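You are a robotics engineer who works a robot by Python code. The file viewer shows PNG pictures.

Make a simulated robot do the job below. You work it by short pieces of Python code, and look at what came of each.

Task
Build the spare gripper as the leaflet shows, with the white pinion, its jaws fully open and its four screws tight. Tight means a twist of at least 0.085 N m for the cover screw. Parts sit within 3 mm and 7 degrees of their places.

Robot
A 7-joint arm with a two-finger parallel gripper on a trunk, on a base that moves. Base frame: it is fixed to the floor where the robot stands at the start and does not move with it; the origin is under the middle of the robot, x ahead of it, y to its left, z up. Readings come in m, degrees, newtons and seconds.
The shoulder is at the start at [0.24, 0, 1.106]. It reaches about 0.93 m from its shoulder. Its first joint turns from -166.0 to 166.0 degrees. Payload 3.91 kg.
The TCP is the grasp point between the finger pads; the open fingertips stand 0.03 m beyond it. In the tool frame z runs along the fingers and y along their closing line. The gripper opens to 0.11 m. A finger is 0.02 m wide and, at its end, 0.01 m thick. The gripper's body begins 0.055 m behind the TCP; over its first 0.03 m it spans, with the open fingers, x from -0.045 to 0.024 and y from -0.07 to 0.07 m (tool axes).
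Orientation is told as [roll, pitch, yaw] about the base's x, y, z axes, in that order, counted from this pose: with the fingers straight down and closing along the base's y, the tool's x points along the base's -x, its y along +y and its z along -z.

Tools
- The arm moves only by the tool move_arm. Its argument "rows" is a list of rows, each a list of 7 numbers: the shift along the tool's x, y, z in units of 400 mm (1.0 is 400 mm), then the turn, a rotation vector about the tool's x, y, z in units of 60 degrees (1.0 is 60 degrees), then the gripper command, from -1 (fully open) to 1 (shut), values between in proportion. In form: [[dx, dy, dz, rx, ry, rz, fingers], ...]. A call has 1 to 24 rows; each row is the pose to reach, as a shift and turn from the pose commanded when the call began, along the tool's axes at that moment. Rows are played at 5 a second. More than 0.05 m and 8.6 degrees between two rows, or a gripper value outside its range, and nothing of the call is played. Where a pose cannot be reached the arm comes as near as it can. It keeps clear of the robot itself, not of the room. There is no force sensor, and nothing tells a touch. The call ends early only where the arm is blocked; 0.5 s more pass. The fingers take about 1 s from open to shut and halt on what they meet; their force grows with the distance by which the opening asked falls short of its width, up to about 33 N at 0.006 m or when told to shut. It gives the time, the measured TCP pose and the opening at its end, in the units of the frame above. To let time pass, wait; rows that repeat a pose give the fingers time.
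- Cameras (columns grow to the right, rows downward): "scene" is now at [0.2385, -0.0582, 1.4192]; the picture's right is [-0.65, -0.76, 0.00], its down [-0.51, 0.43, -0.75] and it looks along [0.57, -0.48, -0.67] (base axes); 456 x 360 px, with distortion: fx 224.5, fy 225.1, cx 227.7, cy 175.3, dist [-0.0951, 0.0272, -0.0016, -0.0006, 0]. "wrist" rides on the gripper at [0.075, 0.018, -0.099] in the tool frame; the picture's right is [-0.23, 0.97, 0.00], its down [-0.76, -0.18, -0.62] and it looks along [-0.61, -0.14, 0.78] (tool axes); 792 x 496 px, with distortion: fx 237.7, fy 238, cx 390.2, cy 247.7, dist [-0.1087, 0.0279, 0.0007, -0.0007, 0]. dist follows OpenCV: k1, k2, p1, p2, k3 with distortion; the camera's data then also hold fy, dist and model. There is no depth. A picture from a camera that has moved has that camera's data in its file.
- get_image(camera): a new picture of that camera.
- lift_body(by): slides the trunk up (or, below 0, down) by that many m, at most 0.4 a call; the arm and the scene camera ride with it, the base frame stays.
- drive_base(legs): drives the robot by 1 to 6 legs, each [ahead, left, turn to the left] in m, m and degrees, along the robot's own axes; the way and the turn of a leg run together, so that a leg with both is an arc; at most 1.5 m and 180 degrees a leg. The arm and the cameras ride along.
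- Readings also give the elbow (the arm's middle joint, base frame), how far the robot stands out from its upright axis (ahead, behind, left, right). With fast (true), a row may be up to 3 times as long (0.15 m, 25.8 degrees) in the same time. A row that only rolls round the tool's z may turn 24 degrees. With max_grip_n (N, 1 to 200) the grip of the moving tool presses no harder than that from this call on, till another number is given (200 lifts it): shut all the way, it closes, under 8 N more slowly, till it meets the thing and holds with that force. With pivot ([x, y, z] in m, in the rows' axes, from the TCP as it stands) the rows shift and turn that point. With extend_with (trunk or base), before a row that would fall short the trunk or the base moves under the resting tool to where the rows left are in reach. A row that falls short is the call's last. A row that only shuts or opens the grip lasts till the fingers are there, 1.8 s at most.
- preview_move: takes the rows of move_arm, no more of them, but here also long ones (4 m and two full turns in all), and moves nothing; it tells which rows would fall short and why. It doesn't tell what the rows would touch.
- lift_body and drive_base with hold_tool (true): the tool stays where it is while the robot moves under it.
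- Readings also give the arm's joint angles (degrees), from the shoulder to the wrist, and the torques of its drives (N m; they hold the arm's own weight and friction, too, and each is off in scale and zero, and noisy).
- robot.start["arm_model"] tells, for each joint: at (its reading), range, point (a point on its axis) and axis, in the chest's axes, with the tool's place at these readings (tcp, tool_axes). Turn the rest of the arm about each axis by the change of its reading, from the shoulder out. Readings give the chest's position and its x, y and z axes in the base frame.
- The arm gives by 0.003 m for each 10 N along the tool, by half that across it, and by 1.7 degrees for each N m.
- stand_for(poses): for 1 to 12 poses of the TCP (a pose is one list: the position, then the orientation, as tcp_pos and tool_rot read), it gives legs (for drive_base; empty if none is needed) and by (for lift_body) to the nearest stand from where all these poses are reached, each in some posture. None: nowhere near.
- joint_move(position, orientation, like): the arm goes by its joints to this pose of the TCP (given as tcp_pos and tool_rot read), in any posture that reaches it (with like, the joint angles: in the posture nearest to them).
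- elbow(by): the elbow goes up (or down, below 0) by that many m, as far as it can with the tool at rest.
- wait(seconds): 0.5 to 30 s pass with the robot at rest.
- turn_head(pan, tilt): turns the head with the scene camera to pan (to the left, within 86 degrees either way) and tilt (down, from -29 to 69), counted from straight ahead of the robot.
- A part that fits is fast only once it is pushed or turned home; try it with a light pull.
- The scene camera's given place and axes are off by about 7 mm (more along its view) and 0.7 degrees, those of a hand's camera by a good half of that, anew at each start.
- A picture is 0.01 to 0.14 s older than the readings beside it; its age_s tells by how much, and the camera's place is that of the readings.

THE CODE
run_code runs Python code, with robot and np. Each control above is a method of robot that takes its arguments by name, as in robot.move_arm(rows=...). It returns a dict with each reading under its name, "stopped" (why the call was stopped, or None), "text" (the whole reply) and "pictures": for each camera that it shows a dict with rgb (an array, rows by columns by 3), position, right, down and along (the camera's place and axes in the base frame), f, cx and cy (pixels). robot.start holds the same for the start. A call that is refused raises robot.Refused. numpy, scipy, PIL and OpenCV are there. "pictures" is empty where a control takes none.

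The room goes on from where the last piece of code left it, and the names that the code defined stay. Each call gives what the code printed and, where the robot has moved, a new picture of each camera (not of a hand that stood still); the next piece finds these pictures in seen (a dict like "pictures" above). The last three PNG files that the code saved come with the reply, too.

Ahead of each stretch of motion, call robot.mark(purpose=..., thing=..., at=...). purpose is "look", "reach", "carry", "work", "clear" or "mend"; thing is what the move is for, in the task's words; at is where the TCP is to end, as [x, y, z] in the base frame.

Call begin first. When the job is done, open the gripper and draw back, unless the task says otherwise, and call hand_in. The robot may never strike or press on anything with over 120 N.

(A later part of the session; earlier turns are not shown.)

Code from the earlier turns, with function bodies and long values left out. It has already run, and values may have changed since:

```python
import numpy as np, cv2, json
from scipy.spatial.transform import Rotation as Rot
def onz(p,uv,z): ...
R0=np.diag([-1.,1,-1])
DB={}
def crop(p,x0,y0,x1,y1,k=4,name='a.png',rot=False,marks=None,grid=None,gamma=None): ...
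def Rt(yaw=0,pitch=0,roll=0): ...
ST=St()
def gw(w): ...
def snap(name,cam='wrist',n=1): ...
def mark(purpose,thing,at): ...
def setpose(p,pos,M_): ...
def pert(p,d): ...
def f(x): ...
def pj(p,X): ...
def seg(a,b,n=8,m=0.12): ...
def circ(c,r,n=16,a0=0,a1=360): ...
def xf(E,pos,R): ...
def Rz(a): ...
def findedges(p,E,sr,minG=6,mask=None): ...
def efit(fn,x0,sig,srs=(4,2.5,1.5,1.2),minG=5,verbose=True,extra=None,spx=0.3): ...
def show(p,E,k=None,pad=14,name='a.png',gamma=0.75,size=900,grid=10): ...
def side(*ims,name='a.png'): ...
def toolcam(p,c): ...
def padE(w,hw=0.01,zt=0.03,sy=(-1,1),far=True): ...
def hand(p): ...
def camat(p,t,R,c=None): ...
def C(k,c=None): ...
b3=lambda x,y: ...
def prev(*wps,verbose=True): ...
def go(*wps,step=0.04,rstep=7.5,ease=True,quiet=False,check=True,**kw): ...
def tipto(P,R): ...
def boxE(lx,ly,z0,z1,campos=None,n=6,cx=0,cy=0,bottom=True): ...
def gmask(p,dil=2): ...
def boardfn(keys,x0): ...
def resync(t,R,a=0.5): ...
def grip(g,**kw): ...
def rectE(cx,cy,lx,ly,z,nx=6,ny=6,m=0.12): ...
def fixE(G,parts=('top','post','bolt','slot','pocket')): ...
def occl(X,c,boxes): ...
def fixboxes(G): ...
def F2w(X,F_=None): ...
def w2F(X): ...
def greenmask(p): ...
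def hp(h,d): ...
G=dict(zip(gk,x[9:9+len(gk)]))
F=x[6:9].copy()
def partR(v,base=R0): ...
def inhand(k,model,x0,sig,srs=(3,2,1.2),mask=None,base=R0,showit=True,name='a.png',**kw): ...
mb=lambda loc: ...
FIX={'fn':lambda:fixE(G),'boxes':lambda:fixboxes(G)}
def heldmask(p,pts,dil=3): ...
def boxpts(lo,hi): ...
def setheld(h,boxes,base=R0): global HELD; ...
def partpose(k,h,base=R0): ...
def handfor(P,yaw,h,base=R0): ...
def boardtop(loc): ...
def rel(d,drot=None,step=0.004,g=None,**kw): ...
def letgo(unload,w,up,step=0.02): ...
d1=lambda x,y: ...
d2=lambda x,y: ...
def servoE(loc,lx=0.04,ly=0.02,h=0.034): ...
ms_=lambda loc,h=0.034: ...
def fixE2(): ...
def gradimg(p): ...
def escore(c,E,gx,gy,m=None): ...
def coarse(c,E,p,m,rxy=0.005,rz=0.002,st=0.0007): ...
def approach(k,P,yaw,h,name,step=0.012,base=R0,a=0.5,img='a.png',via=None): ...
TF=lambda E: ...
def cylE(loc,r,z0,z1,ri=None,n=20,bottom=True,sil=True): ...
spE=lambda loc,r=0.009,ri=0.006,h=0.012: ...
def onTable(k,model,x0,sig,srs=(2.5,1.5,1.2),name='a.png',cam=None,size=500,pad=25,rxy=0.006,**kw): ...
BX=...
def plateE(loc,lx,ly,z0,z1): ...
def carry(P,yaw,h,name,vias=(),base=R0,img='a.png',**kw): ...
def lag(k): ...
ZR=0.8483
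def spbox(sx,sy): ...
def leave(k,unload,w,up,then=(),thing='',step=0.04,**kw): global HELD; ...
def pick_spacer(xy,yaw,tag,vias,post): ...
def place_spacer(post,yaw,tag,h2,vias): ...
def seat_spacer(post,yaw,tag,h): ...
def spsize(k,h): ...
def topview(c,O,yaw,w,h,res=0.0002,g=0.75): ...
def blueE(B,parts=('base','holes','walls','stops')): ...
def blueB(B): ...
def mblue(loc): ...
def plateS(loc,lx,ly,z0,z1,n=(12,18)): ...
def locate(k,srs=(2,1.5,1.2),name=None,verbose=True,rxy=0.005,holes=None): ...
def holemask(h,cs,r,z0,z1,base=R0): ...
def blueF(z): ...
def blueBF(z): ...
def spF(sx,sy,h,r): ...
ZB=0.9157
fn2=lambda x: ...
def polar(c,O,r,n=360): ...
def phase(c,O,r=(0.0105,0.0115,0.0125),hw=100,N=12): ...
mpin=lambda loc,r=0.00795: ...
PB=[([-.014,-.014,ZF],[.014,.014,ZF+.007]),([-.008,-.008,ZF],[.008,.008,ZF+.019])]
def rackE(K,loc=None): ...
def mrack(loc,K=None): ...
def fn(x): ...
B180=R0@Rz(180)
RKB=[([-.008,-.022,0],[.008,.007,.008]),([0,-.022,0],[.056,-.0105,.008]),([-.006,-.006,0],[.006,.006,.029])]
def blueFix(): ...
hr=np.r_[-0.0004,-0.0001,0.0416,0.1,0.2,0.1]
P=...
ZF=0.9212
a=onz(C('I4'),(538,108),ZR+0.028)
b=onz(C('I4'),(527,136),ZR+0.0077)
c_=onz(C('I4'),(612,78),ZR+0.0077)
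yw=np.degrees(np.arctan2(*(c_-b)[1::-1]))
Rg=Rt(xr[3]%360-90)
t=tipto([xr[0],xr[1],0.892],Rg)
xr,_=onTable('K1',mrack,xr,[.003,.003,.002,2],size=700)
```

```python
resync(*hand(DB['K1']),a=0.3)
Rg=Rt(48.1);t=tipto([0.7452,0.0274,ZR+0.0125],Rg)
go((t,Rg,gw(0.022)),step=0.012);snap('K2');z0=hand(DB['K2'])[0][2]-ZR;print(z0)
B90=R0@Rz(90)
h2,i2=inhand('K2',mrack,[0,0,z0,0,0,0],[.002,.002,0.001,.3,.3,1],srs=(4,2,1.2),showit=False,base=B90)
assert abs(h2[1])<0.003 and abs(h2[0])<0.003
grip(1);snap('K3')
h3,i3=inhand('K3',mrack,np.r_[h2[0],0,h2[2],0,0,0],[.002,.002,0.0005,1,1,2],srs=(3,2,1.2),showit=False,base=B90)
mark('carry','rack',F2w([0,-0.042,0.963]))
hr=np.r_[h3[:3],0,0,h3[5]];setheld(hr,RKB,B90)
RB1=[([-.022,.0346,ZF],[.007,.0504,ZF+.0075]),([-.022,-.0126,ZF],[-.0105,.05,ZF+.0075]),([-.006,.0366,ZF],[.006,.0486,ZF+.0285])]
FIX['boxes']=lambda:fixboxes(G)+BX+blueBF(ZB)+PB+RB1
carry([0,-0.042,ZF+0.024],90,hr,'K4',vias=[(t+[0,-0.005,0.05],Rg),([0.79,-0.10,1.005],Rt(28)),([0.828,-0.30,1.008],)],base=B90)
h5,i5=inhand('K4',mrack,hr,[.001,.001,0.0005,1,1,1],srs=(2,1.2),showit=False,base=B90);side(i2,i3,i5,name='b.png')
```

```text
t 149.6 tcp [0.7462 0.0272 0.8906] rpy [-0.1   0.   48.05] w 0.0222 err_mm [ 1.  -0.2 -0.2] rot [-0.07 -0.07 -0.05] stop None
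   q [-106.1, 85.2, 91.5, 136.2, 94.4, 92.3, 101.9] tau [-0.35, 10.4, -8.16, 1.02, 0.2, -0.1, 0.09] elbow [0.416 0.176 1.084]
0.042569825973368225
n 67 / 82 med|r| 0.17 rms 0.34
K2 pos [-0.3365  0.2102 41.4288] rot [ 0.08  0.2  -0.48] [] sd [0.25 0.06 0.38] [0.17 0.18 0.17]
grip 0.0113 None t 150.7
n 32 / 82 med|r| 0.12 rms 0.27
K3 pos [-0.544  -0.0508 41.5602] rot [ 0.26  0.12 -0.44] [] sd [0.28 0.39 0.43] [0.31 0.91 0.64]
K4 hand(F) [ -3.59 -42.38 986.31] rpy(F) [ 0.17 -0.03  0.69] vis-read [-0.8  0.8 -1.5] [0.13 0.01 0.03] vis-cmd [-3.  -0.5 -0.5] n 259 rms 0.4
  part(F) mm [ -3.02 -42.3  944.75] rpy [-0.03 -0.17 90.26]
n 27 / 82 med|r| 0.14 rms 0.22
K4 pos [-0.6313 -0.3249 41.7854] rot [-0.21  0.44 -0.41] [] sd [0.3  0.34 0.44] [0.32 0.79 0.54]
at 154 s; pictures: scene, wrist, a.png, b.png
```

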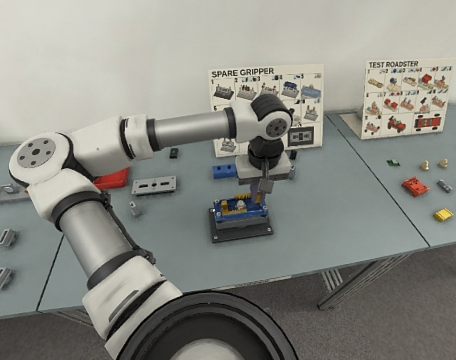

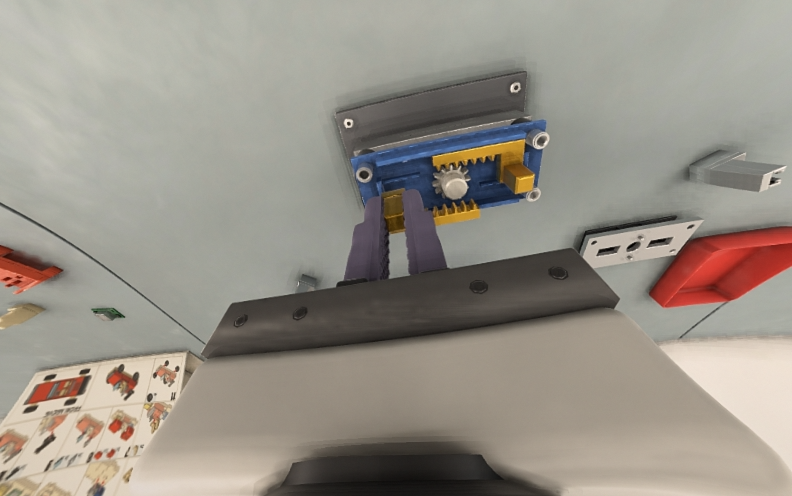

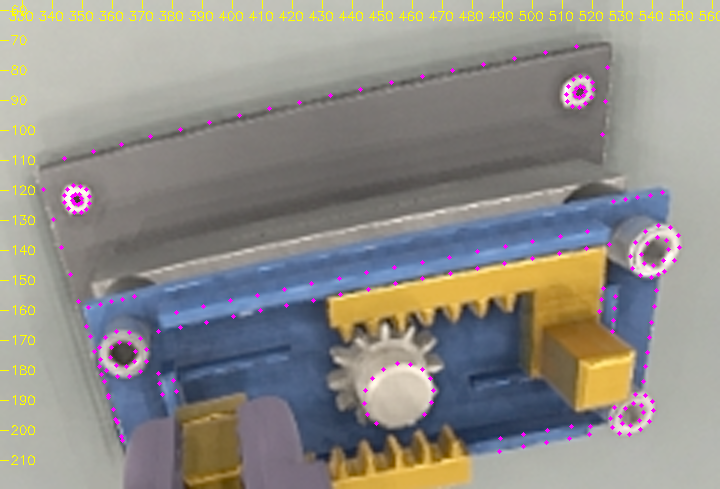

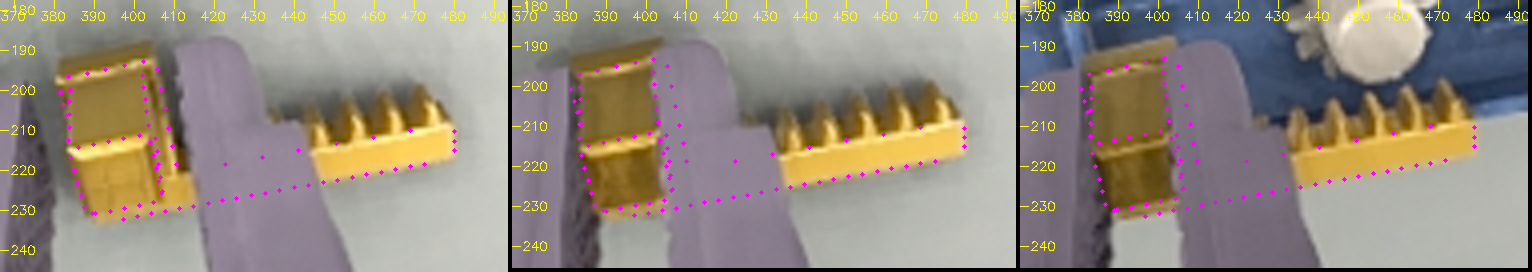

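```python
hr=np.r_[-0.00055,-0.00015,0.0417,0.05,0.2,-0.43]
approach('K4',[-0.0003,-0.0422,ZF+0.0112],90,hr,'K5',step=0.006,base=B90,img=None,via=0.008)
P,Rp=partpose('K5',hr,B90)
side(topview(DB['K5']['cam'],F2w([0,-0.015,ZF+0.0087]),F[2]+90,0.06,0.085,0.0001,0.9),topview(DB['K5']['cam'],F2w([0,-0.015,P[2]+0.0077]),F[2]+90,0.06,0.085,0.0001,0.9))
```

```text
K5 hand(F) [  0.9  -42.73 973.73] rpy(F) [ 0.24 -0.02  0.21] vis-read [-0.6  0.8 -2.2] [ 0.06 -0.04  0.02] vis-cmd [ 1.8 -0.5 -0.4] n 252 rms 0.41
   tau [-0.53, 11.17, -8.82, -0.65, 0.2, -0.05, 0.06] w 0.0113
  part(F) mm [  1.46 -42.71 932.03] rpy [ 0.04 -0.04 89.78]
  part(F) mm [  1.46 -42.71 932.03] rpy [ 0.04 -0.04 89.78]
at 155 s; pictures: scene, wrist, a.png
```

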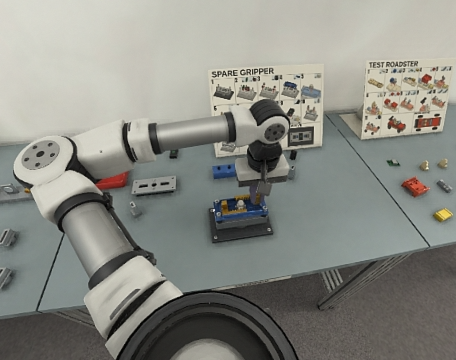

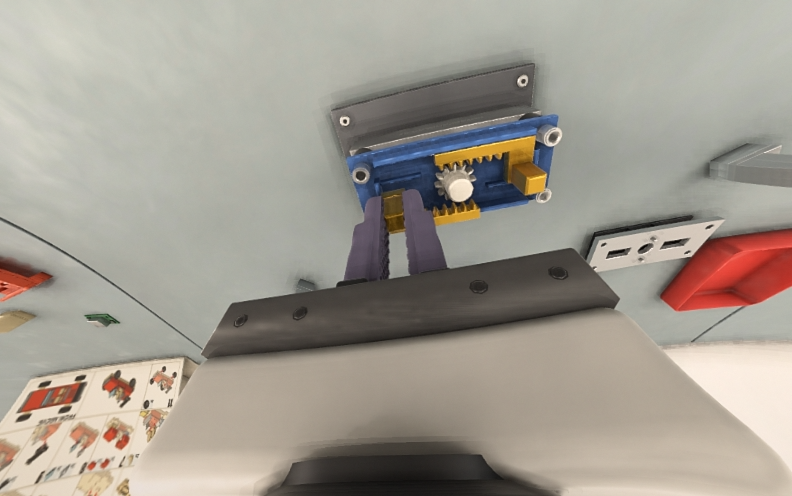

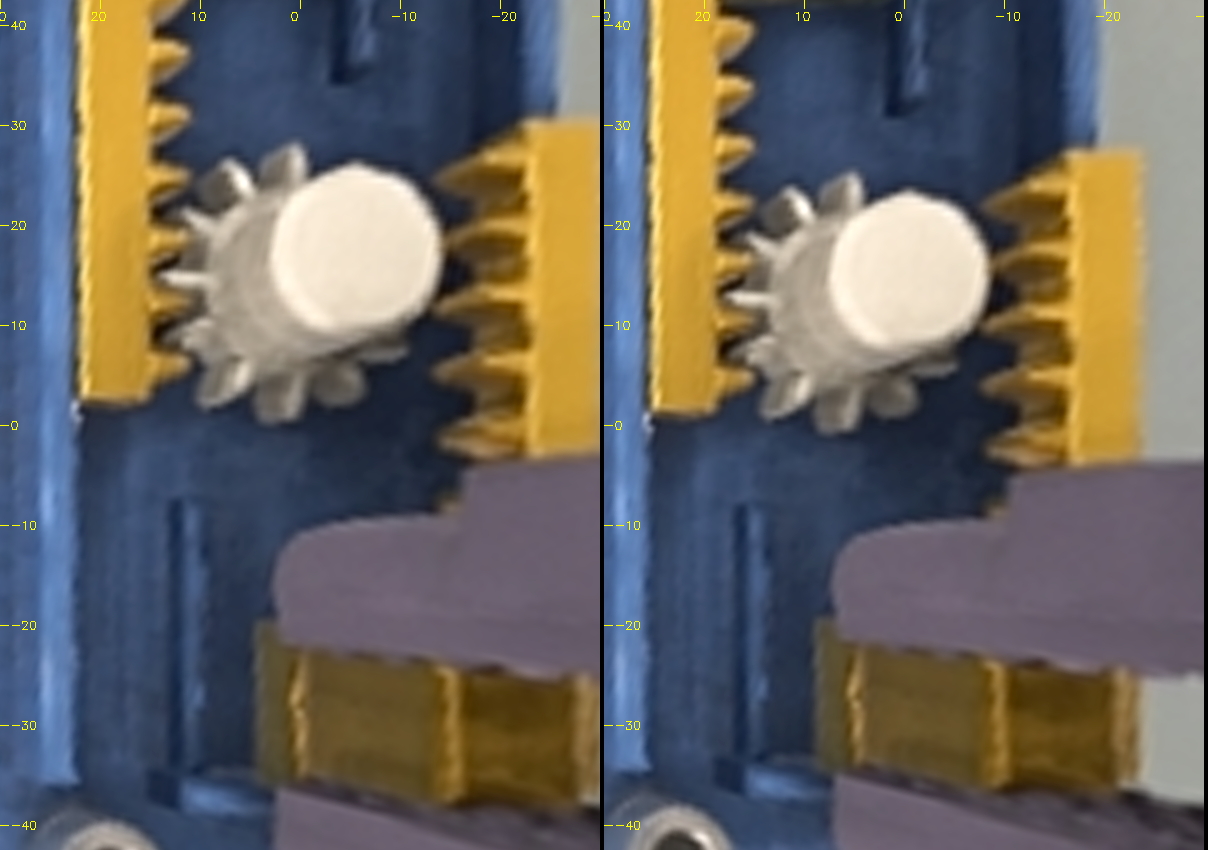

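```python
rel([-0.0014,0.0004,-0.0005],drot=[0,0,0.2]);snap('K6');locate('K6');P,_=partpose('K6',hr,B90)
if -0.0008<P[0]<0.0003 and abs(P[1]+0.0424)<0.0005:
    rel([0,0,-0.005],step=0.0015);snap('K7');locate('K7');P,_=partpose('K7',hr,B90)
```

```text
t 155.1 tcp [ 0.8295 -0.3154  0.9765] rpy [0.2  0.   0.75] w 0.0113 err_mm [ 2.7 -2.   2.9] rot [-0.    0.05 -0.45] stop None
   q [-43.3, 98.1, 82.9, 127.9, 79.3, 90.7, 94.1] tau [-0.23, 11.58, -9.0, -0.86, 0.19, -0.01, 0.0] elbow [0.764 0.041 1.173]
K6 hand(F) [  0.03 -42.57 973.53] rpy(F) [ 0.19 -0.09  0.2 ] vis-read [-0.8  0.4 -1.9] [ 0.02 -0.09  0.04] vis-cmd [ 2.3 -0.7 -0.1] n 251 rms 0.4
  part(F) mm [  0.65 -42.57 931.83] rpy [-0.04  0.01 89.77]
at 155 s; pictures: scene, wrist
```

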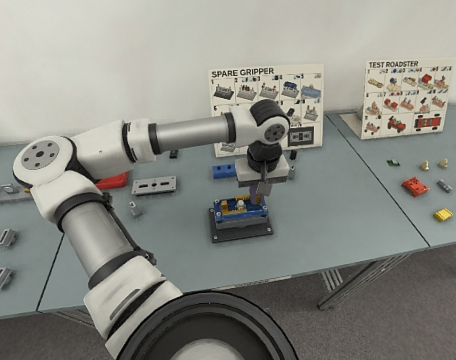

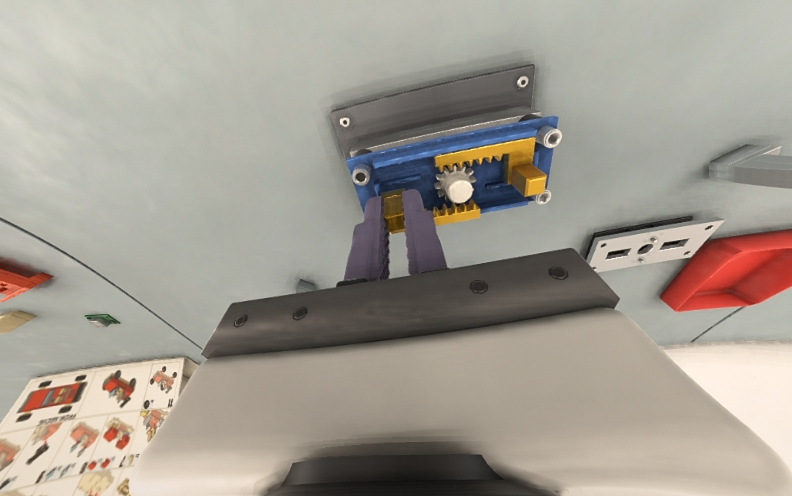

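```python
go((ST.p+Rz(F[2])@[-0.0011,0.0002,0],Rz(0.1)@ST.R),(ST.p+Rz(F[2])@[-0.0011,0.0002,-0.005],),step=0.0012,check=False)
snap('K7');locate('K7');P,_=partpose('K7',hr,B90);h7,i7=inhand('K7',mrack,hr,[.001,.001,0.0005,1,2,1],srs=(2,1.2),showit=False,base=B90)
if P[2]<0.9278:
    rel([-P[0]*0.7,0,-(P[2]-ZF)-0.0018],step=0.002);snap('K8');locate('K8');P,_=partpose('K8',hr,B90);h8,i8=inhand('K8',mrack,hr,[.001,.001,0.0005,1,2,1],srs=(2,1.2),showit=False,base=B90)
    side(topview(DB['K8']['cam'],F2w([0,0,ZF+0.0077]),F[2]+90,0.06,0.12,0.00012,0.9))
```

```text
t 156.8 tcp [ 0.8284 -0.3152  0.9707] rpy [0.1  0.1  1.25] w 0.0113 err_mm [ 2.7 -2.   2.1] rot [-0.1   0.15 -0.05] stop None
   q [-43.3, 97.8, 83.5, 128.2, 79.8, 90.3, 93.4] tau [-0.39, 11.26, -9.07, -0.49, 0.22, -0.03, 0.11] elbow [0.766 0.042 1.17 ]
K7 hand(F) [ -1.04 -42.6  968.89] rpy(F) [ 0.13 -0.05  0.67] vis-read [-0.4  0.6 -0.7] [ 0.02 -0.1   0.04] vis-cmd [ 2.4 -1.   0.3] n 239 rms 0.35
  part(F) mm [ -0.45 -42.64 927.19] rpy [ 0.    0.07 90.24]
n 30 / 82 med|r| 0.25 rms 0.32
K7 pos [-0.784  -0.0832 41.7074] rot [-0.34  0.39 -0.19] [] sd [0.29 0.41 0.43] [0.44 1.09 0.7 ]
t 158.0 tcp [ 0.8288 -0.314   0.9657] rpy [0.   0.   1.25] w 0.0113 err_mm [ 2.8 -0.8  4.9] rot [-0.2   0.05 -0.05] stop None
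   q [-43.5, 97.5, 84.3, 128.5, 80.7, 89.9, 93.4] tau [-0.66, 10.12, -6.94, -0.17, 0.09, -0.08, 0.1] elbow [0.77  0.041 1.166]
K8 hand(F) [ -1.12 -41.38 963.59] rpy(F) [0.06 0.01 0.69] vis-read [-0.7  0.9 -0.8] [ 0.03  0.05 -0.01] vis-cmd [1.9 0.2 2.8] n 248 rms 0.35
  part(F) mm [ -0.58 -41.48 921.89] rpy [ 0.06  0.14 90.26]
n 30 / 82 med|r| 0.11 rms 0.27
K8 pos [-0.6145 -0.1918 41.7647] rot [-0.13 -0.43 -0.15] [] sd [0.26 0.28 0.39] [0.33 0.9  0.58]
at 158 s; pictures: scene, wrist, a.png
```

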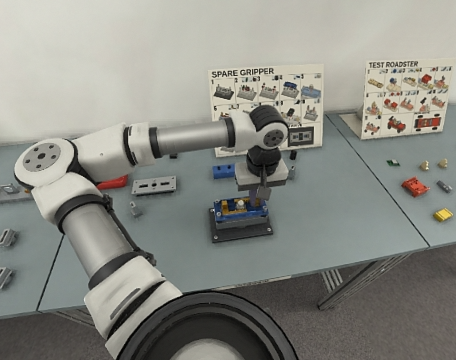

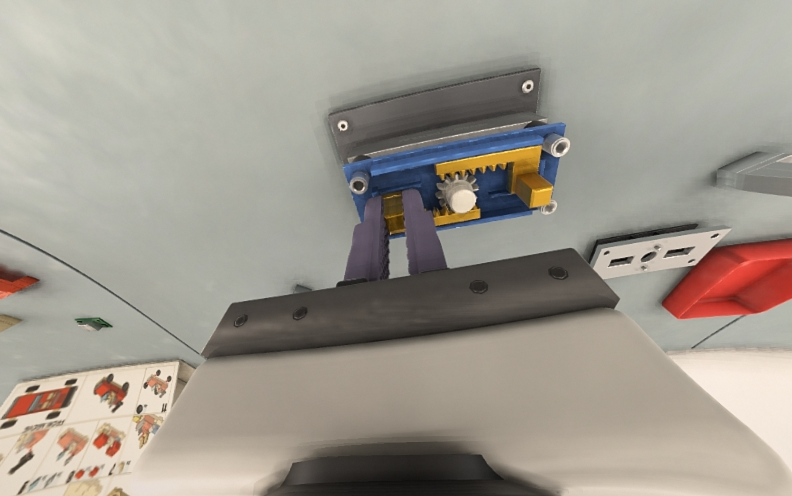

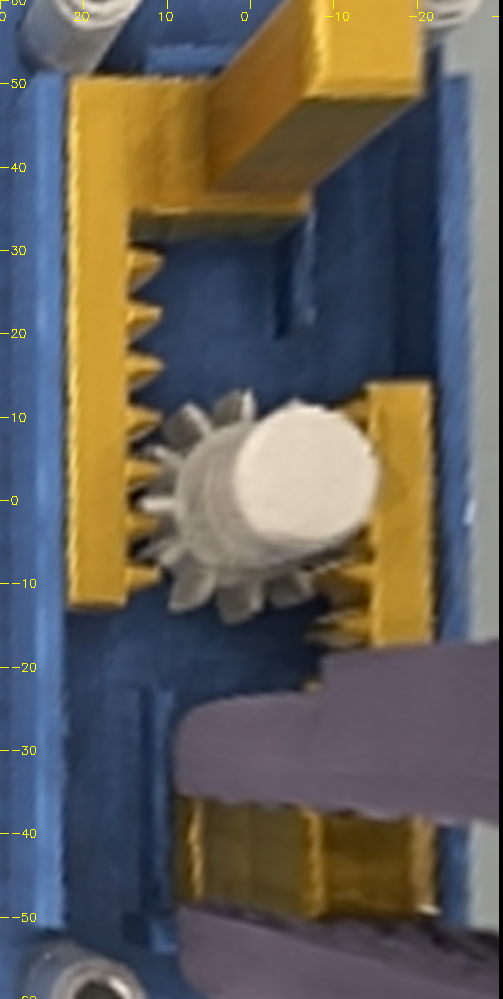

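```python
rel([0.0003,-0.0013,0.0015]);snap('K9');locate('K9');partpose('K9',hr,B90)
leave('K9',0.0007,0.021,0.035,thing='rack');snap('K10')
RB2=[([-hi[0],-hi[1],lo[2]],[-lo[0],-lo[1],hi[2]]) for lo,hi in RB1]
FIX['boxes']=lambda:fixboxes(G)+BX+blueBF(ZB)+PB+RB1+RB2
locate('K10')
for y,yw in((0.0425,-90),(-0.0425,90)):
    xr,im=onTable('K10',mrack,np.r_[F2w([0,y,ZF]),yw+F[2]],[.001,.001,.001,1],cam=DB['K10']['cam'],rxy=0,name=None,srs=(2,1.2));print('   F:',w2F(xr[:3])*1e3,xr[3]-F[2])
side(topview(DB['K10']['cam'],F2w([0,0,ZF+0.0077]),F[2]+90,0.07,0.15,0.00015,0.9),topview(C('F2'),[0.99,-0.02,0.867],90,0.08,0.16,0.00016,1.2),topview(C('A3'),[0.99,-0.02,0.867],90,0.08,0.16,0.00016,1.2))
side(crop(DB['K8'],580,215,740,290,6,None,gamma=0.7),crop(DB['G6'],620,20,792,210,4,None,gamma=0.7),name='b.png')
```

```text
t 158.6 tcp [ 0.8284 -0.3141  0.9659] rpy [ 0.2  -0.1   1.35] w 0.0113 err_mm [2.  0.5 3.6] rot [ 0.   -0.05  0.05] stop None
   q [-43.4, 97.5, 84.3, 128.4, 80.6, 89.9, 93.3] tau [0.85, 10.71, -7.49, -0.57, 0.0, -0.28, -0.01] elbow [0.765 0.043 1.165]
K9 hand(F) [ -1.18 -42.04 963.68] rpy(F) [ 0.2  -0.02  0.72] vis-read [ 0.1  0.1 -1.6] [-0.04  0.05 -0.02] vis-cmd [1.6 0.9 1.4] n 247 rms 0.36
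  part(F) mm [ -0.61 -42.03 921.98] rpy [ 0.03 -0.   90.29]
K10 hand(F) [ -1.27 -43.02 996.91] rpy(F) [ 0.03 -0.05  0.65] vis-read [-1.3  0.8 -2.2] [-0.09  0.05 -0.07] vis-cmd [ 1.5 -0.1 -1.1] n 293 rms 0.38
n 90 / 108 med|r| 0.21 rms 0.39
K10 pos [ 828.09 -229.23  922.39] yaw -89.6 dims [] sd [0.13 0.14 0.34] 0.13
   F: [ -0.1846  42.3655 922.3942] -90.16603803294255
n 70 / 83 med|r| 0.23 rms 0.37
K10 pos [ 828.64 -314.11  922.12] yaw 91.01 dims [] sd [0.19 0.06 0.36] 0.15
   F: [ -0.4753 -42.5178 922.1192] 90.44403096087443
at 161 s; pictures: scene, wrist, a.png, b.png
```

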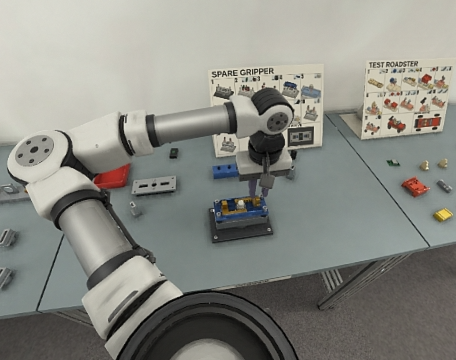

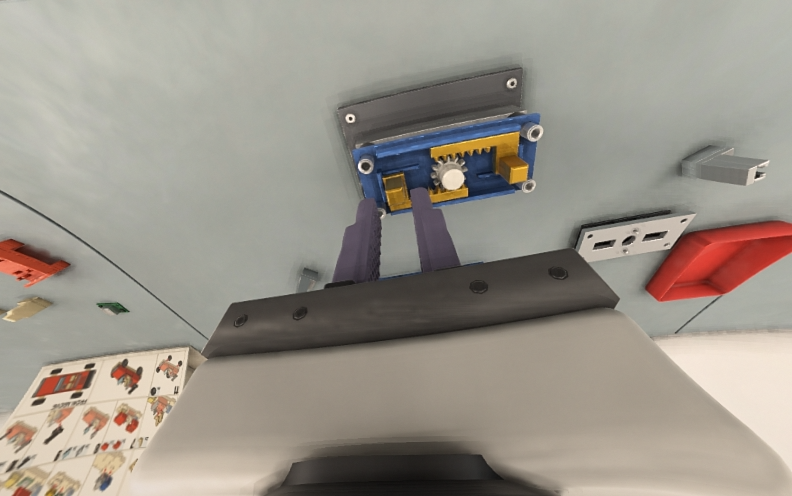

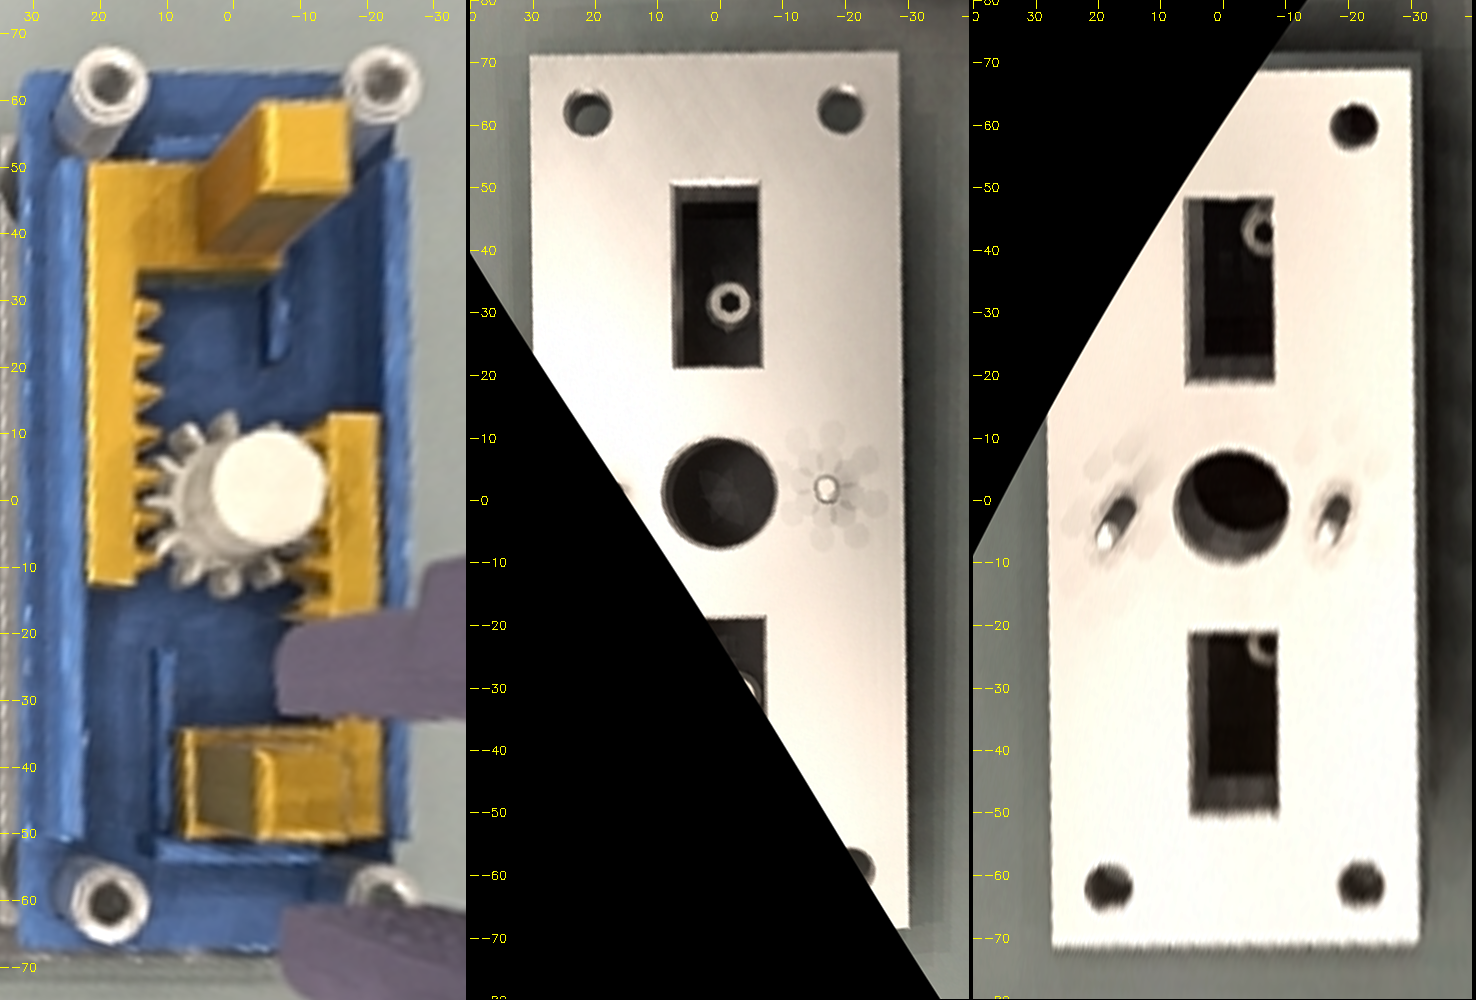

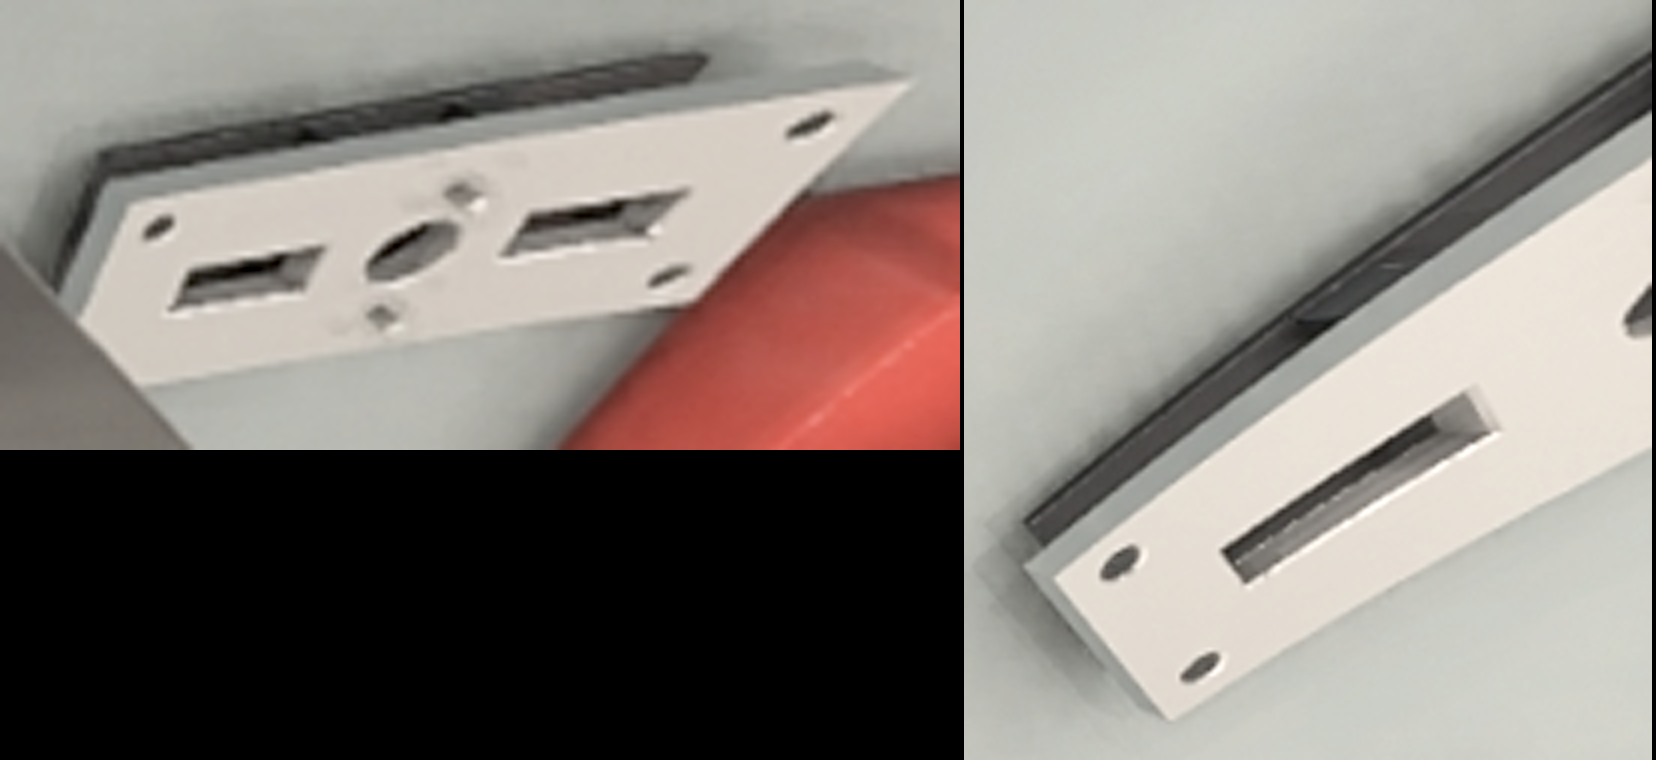

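```python
CV=dict(t=0.006,lx=0.138,ly=0.058,rh=0.0037,rc=0.009,s0=0.020,s1=0.049,sw=0.0143)
def coverE(V,loc=None):
    t=V['t'];E=[rectE(0,0,V['lx'],V['ly'],t,22,10,0.05)]+[circ([a*0.06,b*0.02,t],V['rh'],12) for a in(1,-1) for b in(1,-1)]+[circ([0,0,t],V['rc'],16)]
    E+=[rectE(s_*(V['s0']+V['s1'])/2,0,V['s1']-V['s0'],V['sw'],t,7,4) for s_ in(1,-1)]
    return np.vstack(E)
mcov=lambda loc:coverE(CV)
xc,_=onTable('A3',mcov,[0.991,-0.021,0.861,90],[.003,.003,.002,2],name=None)
resync(*DB['K10']['loc'])
Rg=Rt(90);t=tipto([xc[0],xc[1],0.89],Rg);mark('reach','cover',t-[0,0,0.031])
go(([0.86,-0.24,1.0],Rt(25)),(t+[-0.01,-0.02,0.05],Rt(85),gw(0.074)),(t,Rg));snap('M1')
xc,_=onTable('M1',mcov,xc,[.003,.003,.002,2],name=None)
ks=['M1','F2','A3'];P0=[xc]+[onTable(k,mcov,xc,[.003,.003,.002,2],name=None)[0] for k in ks[1:]];cs=[C(k) for k in ks];ck=list(CV)
fn=lambda x:[(c,xf(coverE(dict(zip(ck,x[12:]))),x[4*i:4*i+3],Rz(x[4*i+3])),gmask(DB[ks[i]])) for i,c in enumerate(cs)]
x,sd=efit(fn,np.r_[np.concatenate(P0),list(CV.values())],np.r_[[.002,.002,.002,1]*3,0,[0.001]*(len(ck)-1)],srs=(2,1.5,1.2));print(x[:12].reshape(3,4));print({k:round(float(v)*1e3,2) for k,v in zip(ck,x[12:])})
CV=dict(zip(ck,x[12:]));xc=x[:4];show(*fn(x)[0][:2],size=900,gamma=1.2)
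c=DB['K8']['cam'];gx,gy=gradimg(DB['K8']);xk,_=onTable('K8',mcov,xc,[.003,.003,.002,2],name=None,cam=c)
zs=np.arange(-0.004,0.004,0.0005);print([(round((0.006-z)*1e3,1),int(escore(c,xf(seg([-0.05,0.029,z],[0.04,0.029,z],30),xk[:3],Rz(xk[3])),gx,gy))) for z in zs])
```

```text
n 145 / 172 med|r| 0.14 rms 0.25
A3 pos [992.21 -19.29 863.35] yaw 90.58 dims [] sd [0.05 0.09 0.11] 0.03
t 163.8 tcp [ 0.9948 -0.0212  0.9244] rpy [ 0.2  -0.1  89.85] w 0.0733 err_mm [ 2.5 -1.9  4.4] rot [ 0.1   0.2  -0.15] stop None
   q [-64.6, 95.1, 92.5, 95.3, 85.1, 87.3, 59.7] tau [-0.79, 15.53, -9.88, 0.04, 0.21, -0.05, -0.04] elbow [0.666 0.131 1.145]
n 164 / 172 med|r| 0.19 rms 0.4
M1 pos [989.34 -20.05 862.58] yaw 90.51 dims [] sd [0.03 0.04 0.1 ] 0.04
n 102 / 172 med|r| 0.12 rms 0.41
F2 pos [990.16 -18.87 863.11] yaw 90.7 dims [] sd [0.02 0.04 0.06] 0.02
n 145 / 172 med|r| 0.13 rms 0.25
A3 pos [992.21 -19.28 863.35] yaw 90.58 dims [] sd [0.05 0.09 0.11] 0.03
n 425 / 516 med|r| 0.17 rms 0.36
[[ 0.9893 -0.0199  0.8622 90.5226]
 [ 0.9901 -0.0191  0.8628 90.7214]
 [ 0.9921 -0.0194  0.8631 90.599 ]]
{'t': 6.0, 'lx': 138.42, 'ly': 58.16, 'rh': 3.54, 'rc': 8.95, 's0': 19.83, 's1': 48.53, 'sw': 14.14}
n 151 / 172 med|r| 0.17 rms 0.37
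K8 pos [990.97 -20.05 861.69] yaw 90.66 dims [] sd [0.32 0.42 0.28] 0.1
[(np.float64(10.0), 107), (np.float64(9.5), 137), (np.float64(9.0), 163), (np.float64(8.5), 185), (np.float64(8.0), 202), (np.float64(7.5), 211), (np.float64(7.0), 214), (np.float64(6.5), 210), (np.float64(6.0), 200), (np.float64(5.5), 184), (np.float64(5.0), 165), (np.float64(4.5), 145), (np.float64(4.0), 128), (np.float64(3.5), 120), (np.float64(3.0), 121), (np.float64(2.5), 131)]
at 164 s; pictures: scene, wrist, a.png
```

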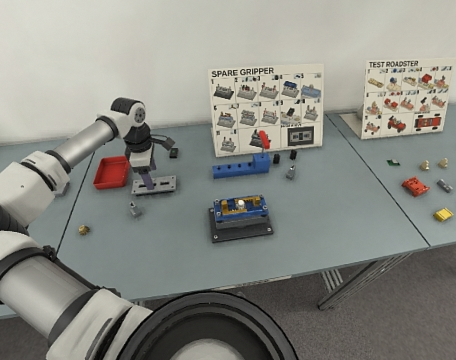

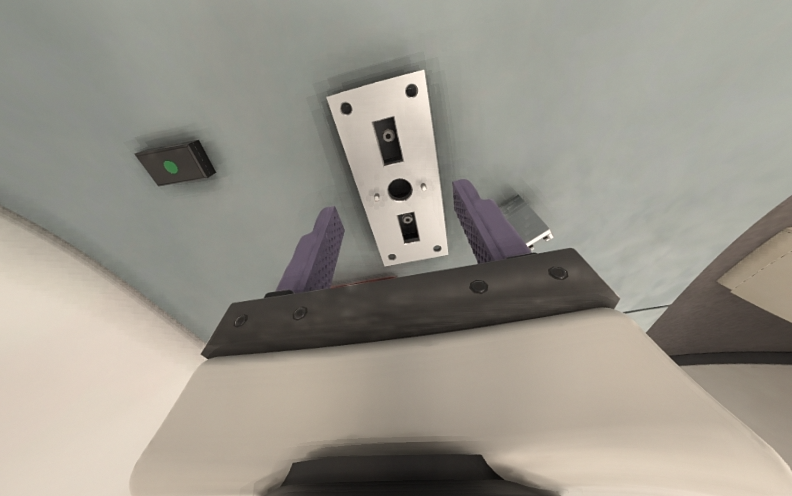

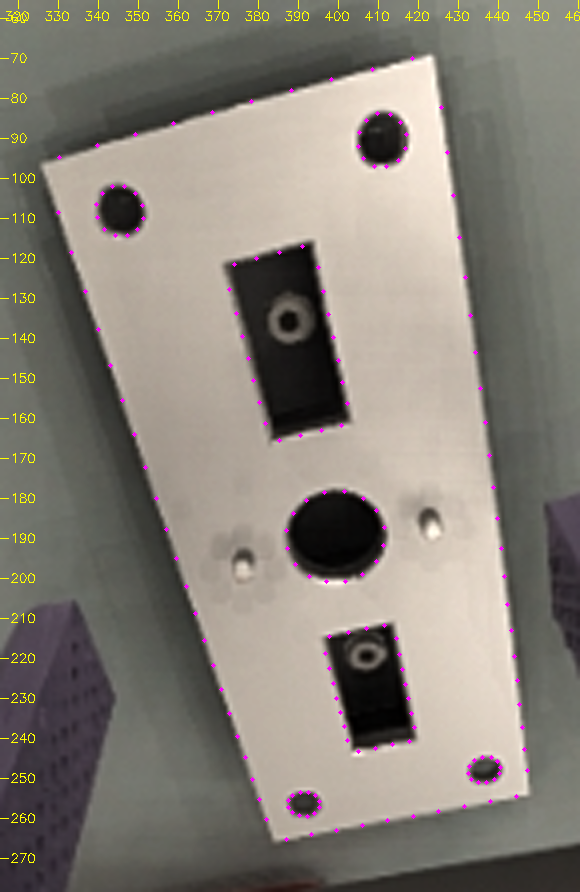

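```python
CV['t']=0.007
resync(*hand(DB['M1']),a=0.3)
Rg=Rt(90.5);t=tipto([0.9893,-0.0199,0.8597],Rg)
go((t+[0,0,0.018],Rg),(t,Rg,gw(0.069)),step=0.012);snap('M2')
h2,i2=inhand('M2',mcov,[0,0,0.0285,0,0,0],[.003,.003,.003,.5,.5,1],srs=(5,3,1.2),showit=False)
assert abs(h2[1])<0.003 and 0.026<h2[2]<0.0315
grip(1);snap('M3')
mark('carry','cover',F2w([0,0,0.962]))
go((t+[-0.002,0,0.05],),step=0.02);snap('M4')
h4,i4=inhand('M4',mcov,np.r_[h2[0],0,h2[2],0,0,0],[.002,.002,.002,1,1,1],showit=False,srs=(4,2,1.2));side(i2,i4)
```

```text
t 165.1 tcp [ 0.9909 -0.0206  0.8899] rpy [-0.1   0.1  90.35] w 0.069 err_mm [ 1.6 -0.7  0.2] rot [-0.1  -0.1  -0.15] stop None
   q [-65.2, 92.7, 95.3, 96.2, 87.9, 84.4, 58.9] tau [-0.4, 15.56, -10.05, 0.22, 0.19, 0.05, 0.04] elbow [0.66  0.134 1.131]
n 127 / 172 med|r| 0.22 rms 0.51
M2 pos [ 0.6037  0.6944 27.662 ] rot [-0.02  0.1   0.17] [] sd [0.05 0.03 0.11] [0.34 0.13 0.04]
grip 0.0576 None t 166.3
t 167.5 tcp [ 0.9873 -0.0193  0.9393] rpy [-0.1   0.1  90.35] w 0.0576 err_mm [ 0.   0.6 -0.4] rot [-0.1  -0.1  -0.15] stop None
   q [-65.8, 96.4, 91.3, 96.6, 83.8, 87.9, 59.0] tau [0.1, 15.53, -10.52, -0.57, 0.12, 0.1, 0.08] elbow [0.659 0.132 1.153]
n 123 / 172 med|r| 0.26 rms 0.48
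M4 pos [ 0.6375 -0.0428 28.0698] rot [-1.14 -0.26  0.1 ] [] sd [0.05 0.04 0.11] [0.46 0.13 0.04]
at 168 s; pictures: scene, wrist, a.png
```

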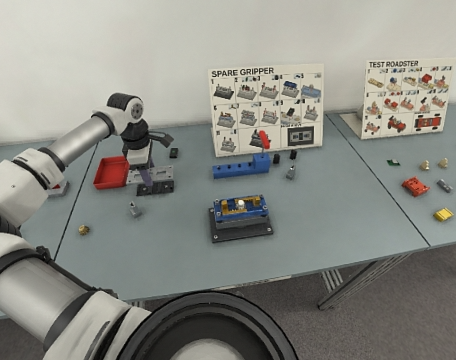

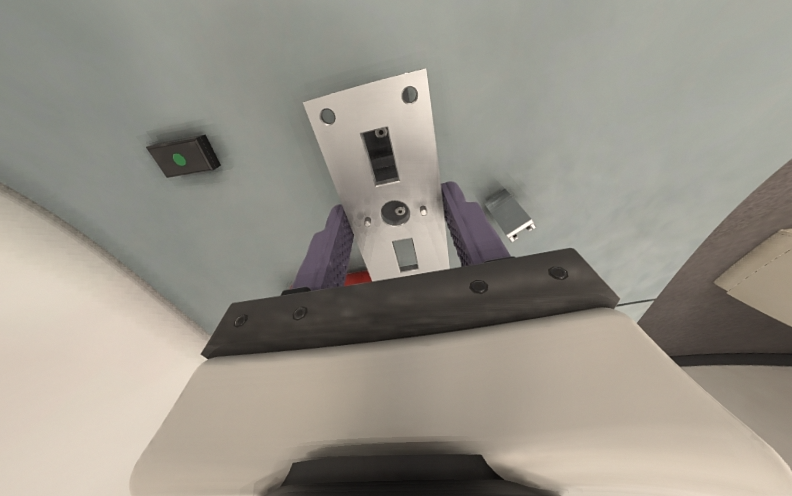

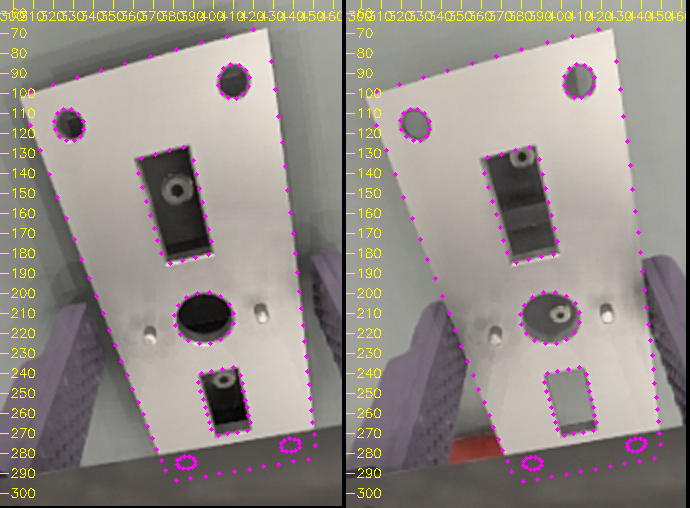

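```python
ZF=0.9217
hc=np.r_[0.00062,0,0.0279,-0.2,0,0.12];setheld(hc,[([-.069,-.029,0],[.069,.029,.007])])
resync(*hand(DB['M4']),a=0.3)
carry([0,0,0.9615],90,hc,'M5',vias=[([0.95,-0.08,1.0],),([0.835,-0.262,1.005],)])
h5,i5=inhand('M5',mcov,hc,[.001,.001,.001,.5,1,.5],showit=False,srs=(2,1.2))
```

```text
M5 hand(F) [  1.57   0.7  987.79] rpy(F) [-0.05  0.13 89.73] vis-read [ 1.2  0.6 -1.9] [-0.03 -0.01 -0.01] vis-cmd [ 1.5  0.1 -1.6] n 102 rms 0.36
  part(F) mm [  1.59   0.01 959.89] rpy [-0.25  0.13 89.85]
n 123 / 172 med|r| 0.21 rms 0.48
M5 pos [ 0.7805 -0.0238 27.9479] rot [-0.32 -0.09  0.11] [] sd [0.05 0.04 0.11] [0.34 0.13 0.04]
at 170 s; pictures: scene, wrist, a.png
```

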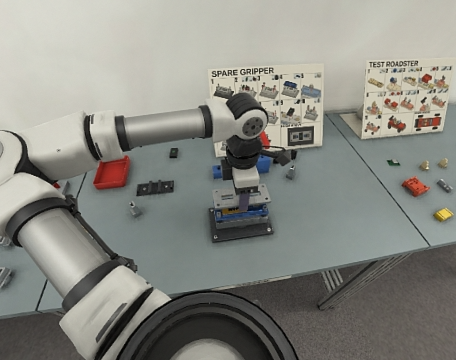

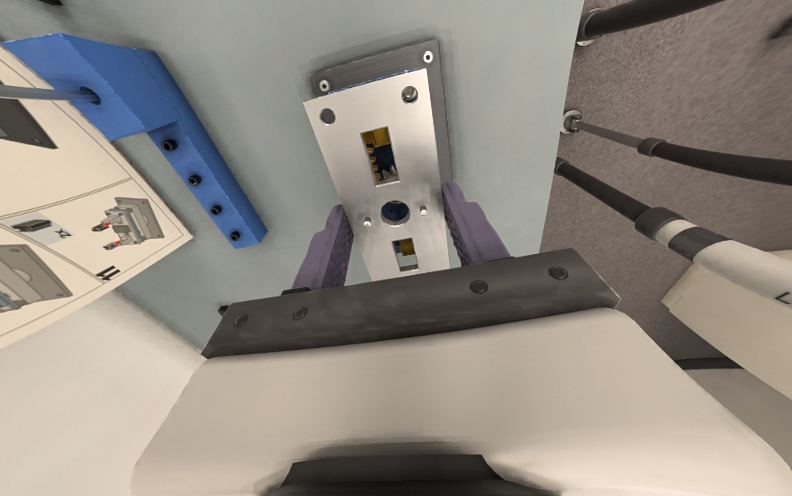

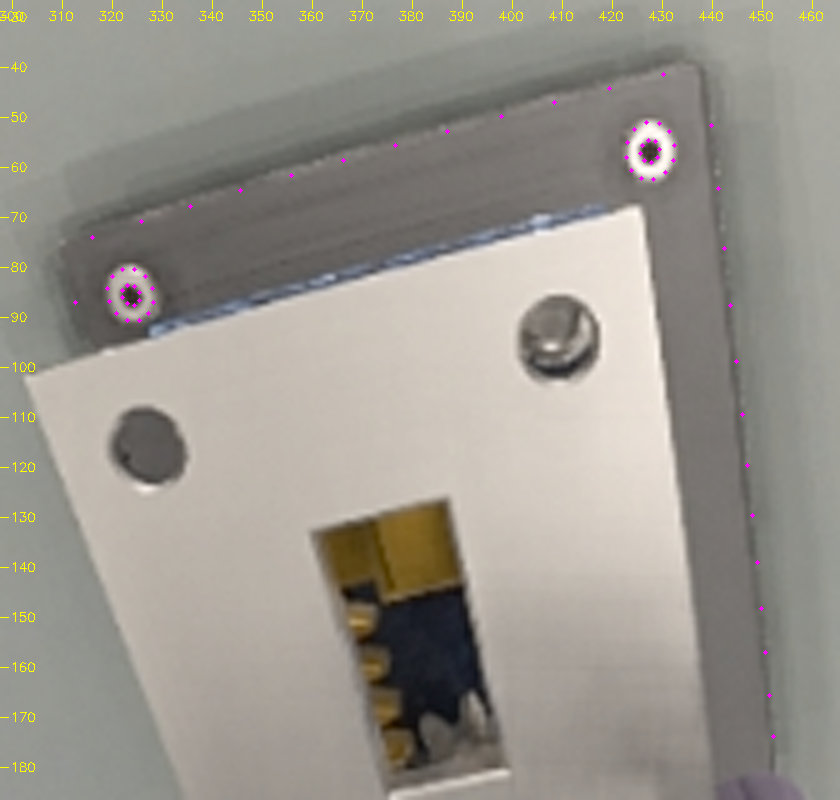

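```python
hc=np.r_[0.0007,0,0.0279,-0.2,-0.05,0.11]
def align(k,P,yaw,h,tag,base=R0,tol=0.0004,tolyaw=0.3,n=3,dz=0.0):
    """small corrections until the held part is on the axis P; returns the last picture's name"""
    for i in range(n+1):
        p_,Rp=partpose(k,h,base);e=np.array(P)-p_;ey=(yaw-Rot.from_matrix(Rp).as_euler('xyz',degrees=True)[2]+180)%360-180
        if (np.abs(e[:2]).max()<tol and abs(ey)<tolyaw) or i==n: return k
        rel([e[0],e[1],dz],drot=[0,0,ey if abs(ey)>0.2 else 0],quiet=True);k=tag+'_%d'%i;snap(k);locate(k)
approach('M5',[0,0,0.9528],90,hc,'M6',step=0.004,img=None)
k=align('M6',[0,0,0.9528],90,hc,'M6')
side(topview(DB[k]['cam'],F2w([0,0,0.9505]),F[2]+90,0.07,0.15,0.00015,0.9),topview(DB[k]['cam'],F2w([0,0,0.9595]),F[2]+90,0.07,0.15,0.00015,0.9))
```

```text
M6 hand(F) [ -0.08  -0.18 980.72] rpy(F) [-0.07  0.05 89.65] vis-read [ 0.6  0.7 -1.5] [-0.02  0.01 -0.08] vis-cmd [-0.2 -0.9  0. ] n 100 rms 0.32
   tau [-0.1, 10.57, -8.83, -1.35, 0.19, -0.06, -0.03] w 0.0576
  part(F) mm [ -0.05  -0.91 952.82] rpy [-0.27  0.   89.76]
  part(F) mm [ -0.05  -0.91 952.82] rpy [-0.27  0.   89.76]
M6_0 hand(F) [  0.41   0.65 981.37] rpy(F) [ 0.44 -0.08 90.17] vis-read [ 1.7  0.4 -1.4] [-0.02 -0.   -0.02] vis-cmd [ 0.3 -1.   0.7] n 102 rms 0.36
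  part(F) mm [  0.2   -0.01 953.47] rpy [ 0.24 -0.13 90.28]
at 171 s; pictures: scene, wrist, a.png
```

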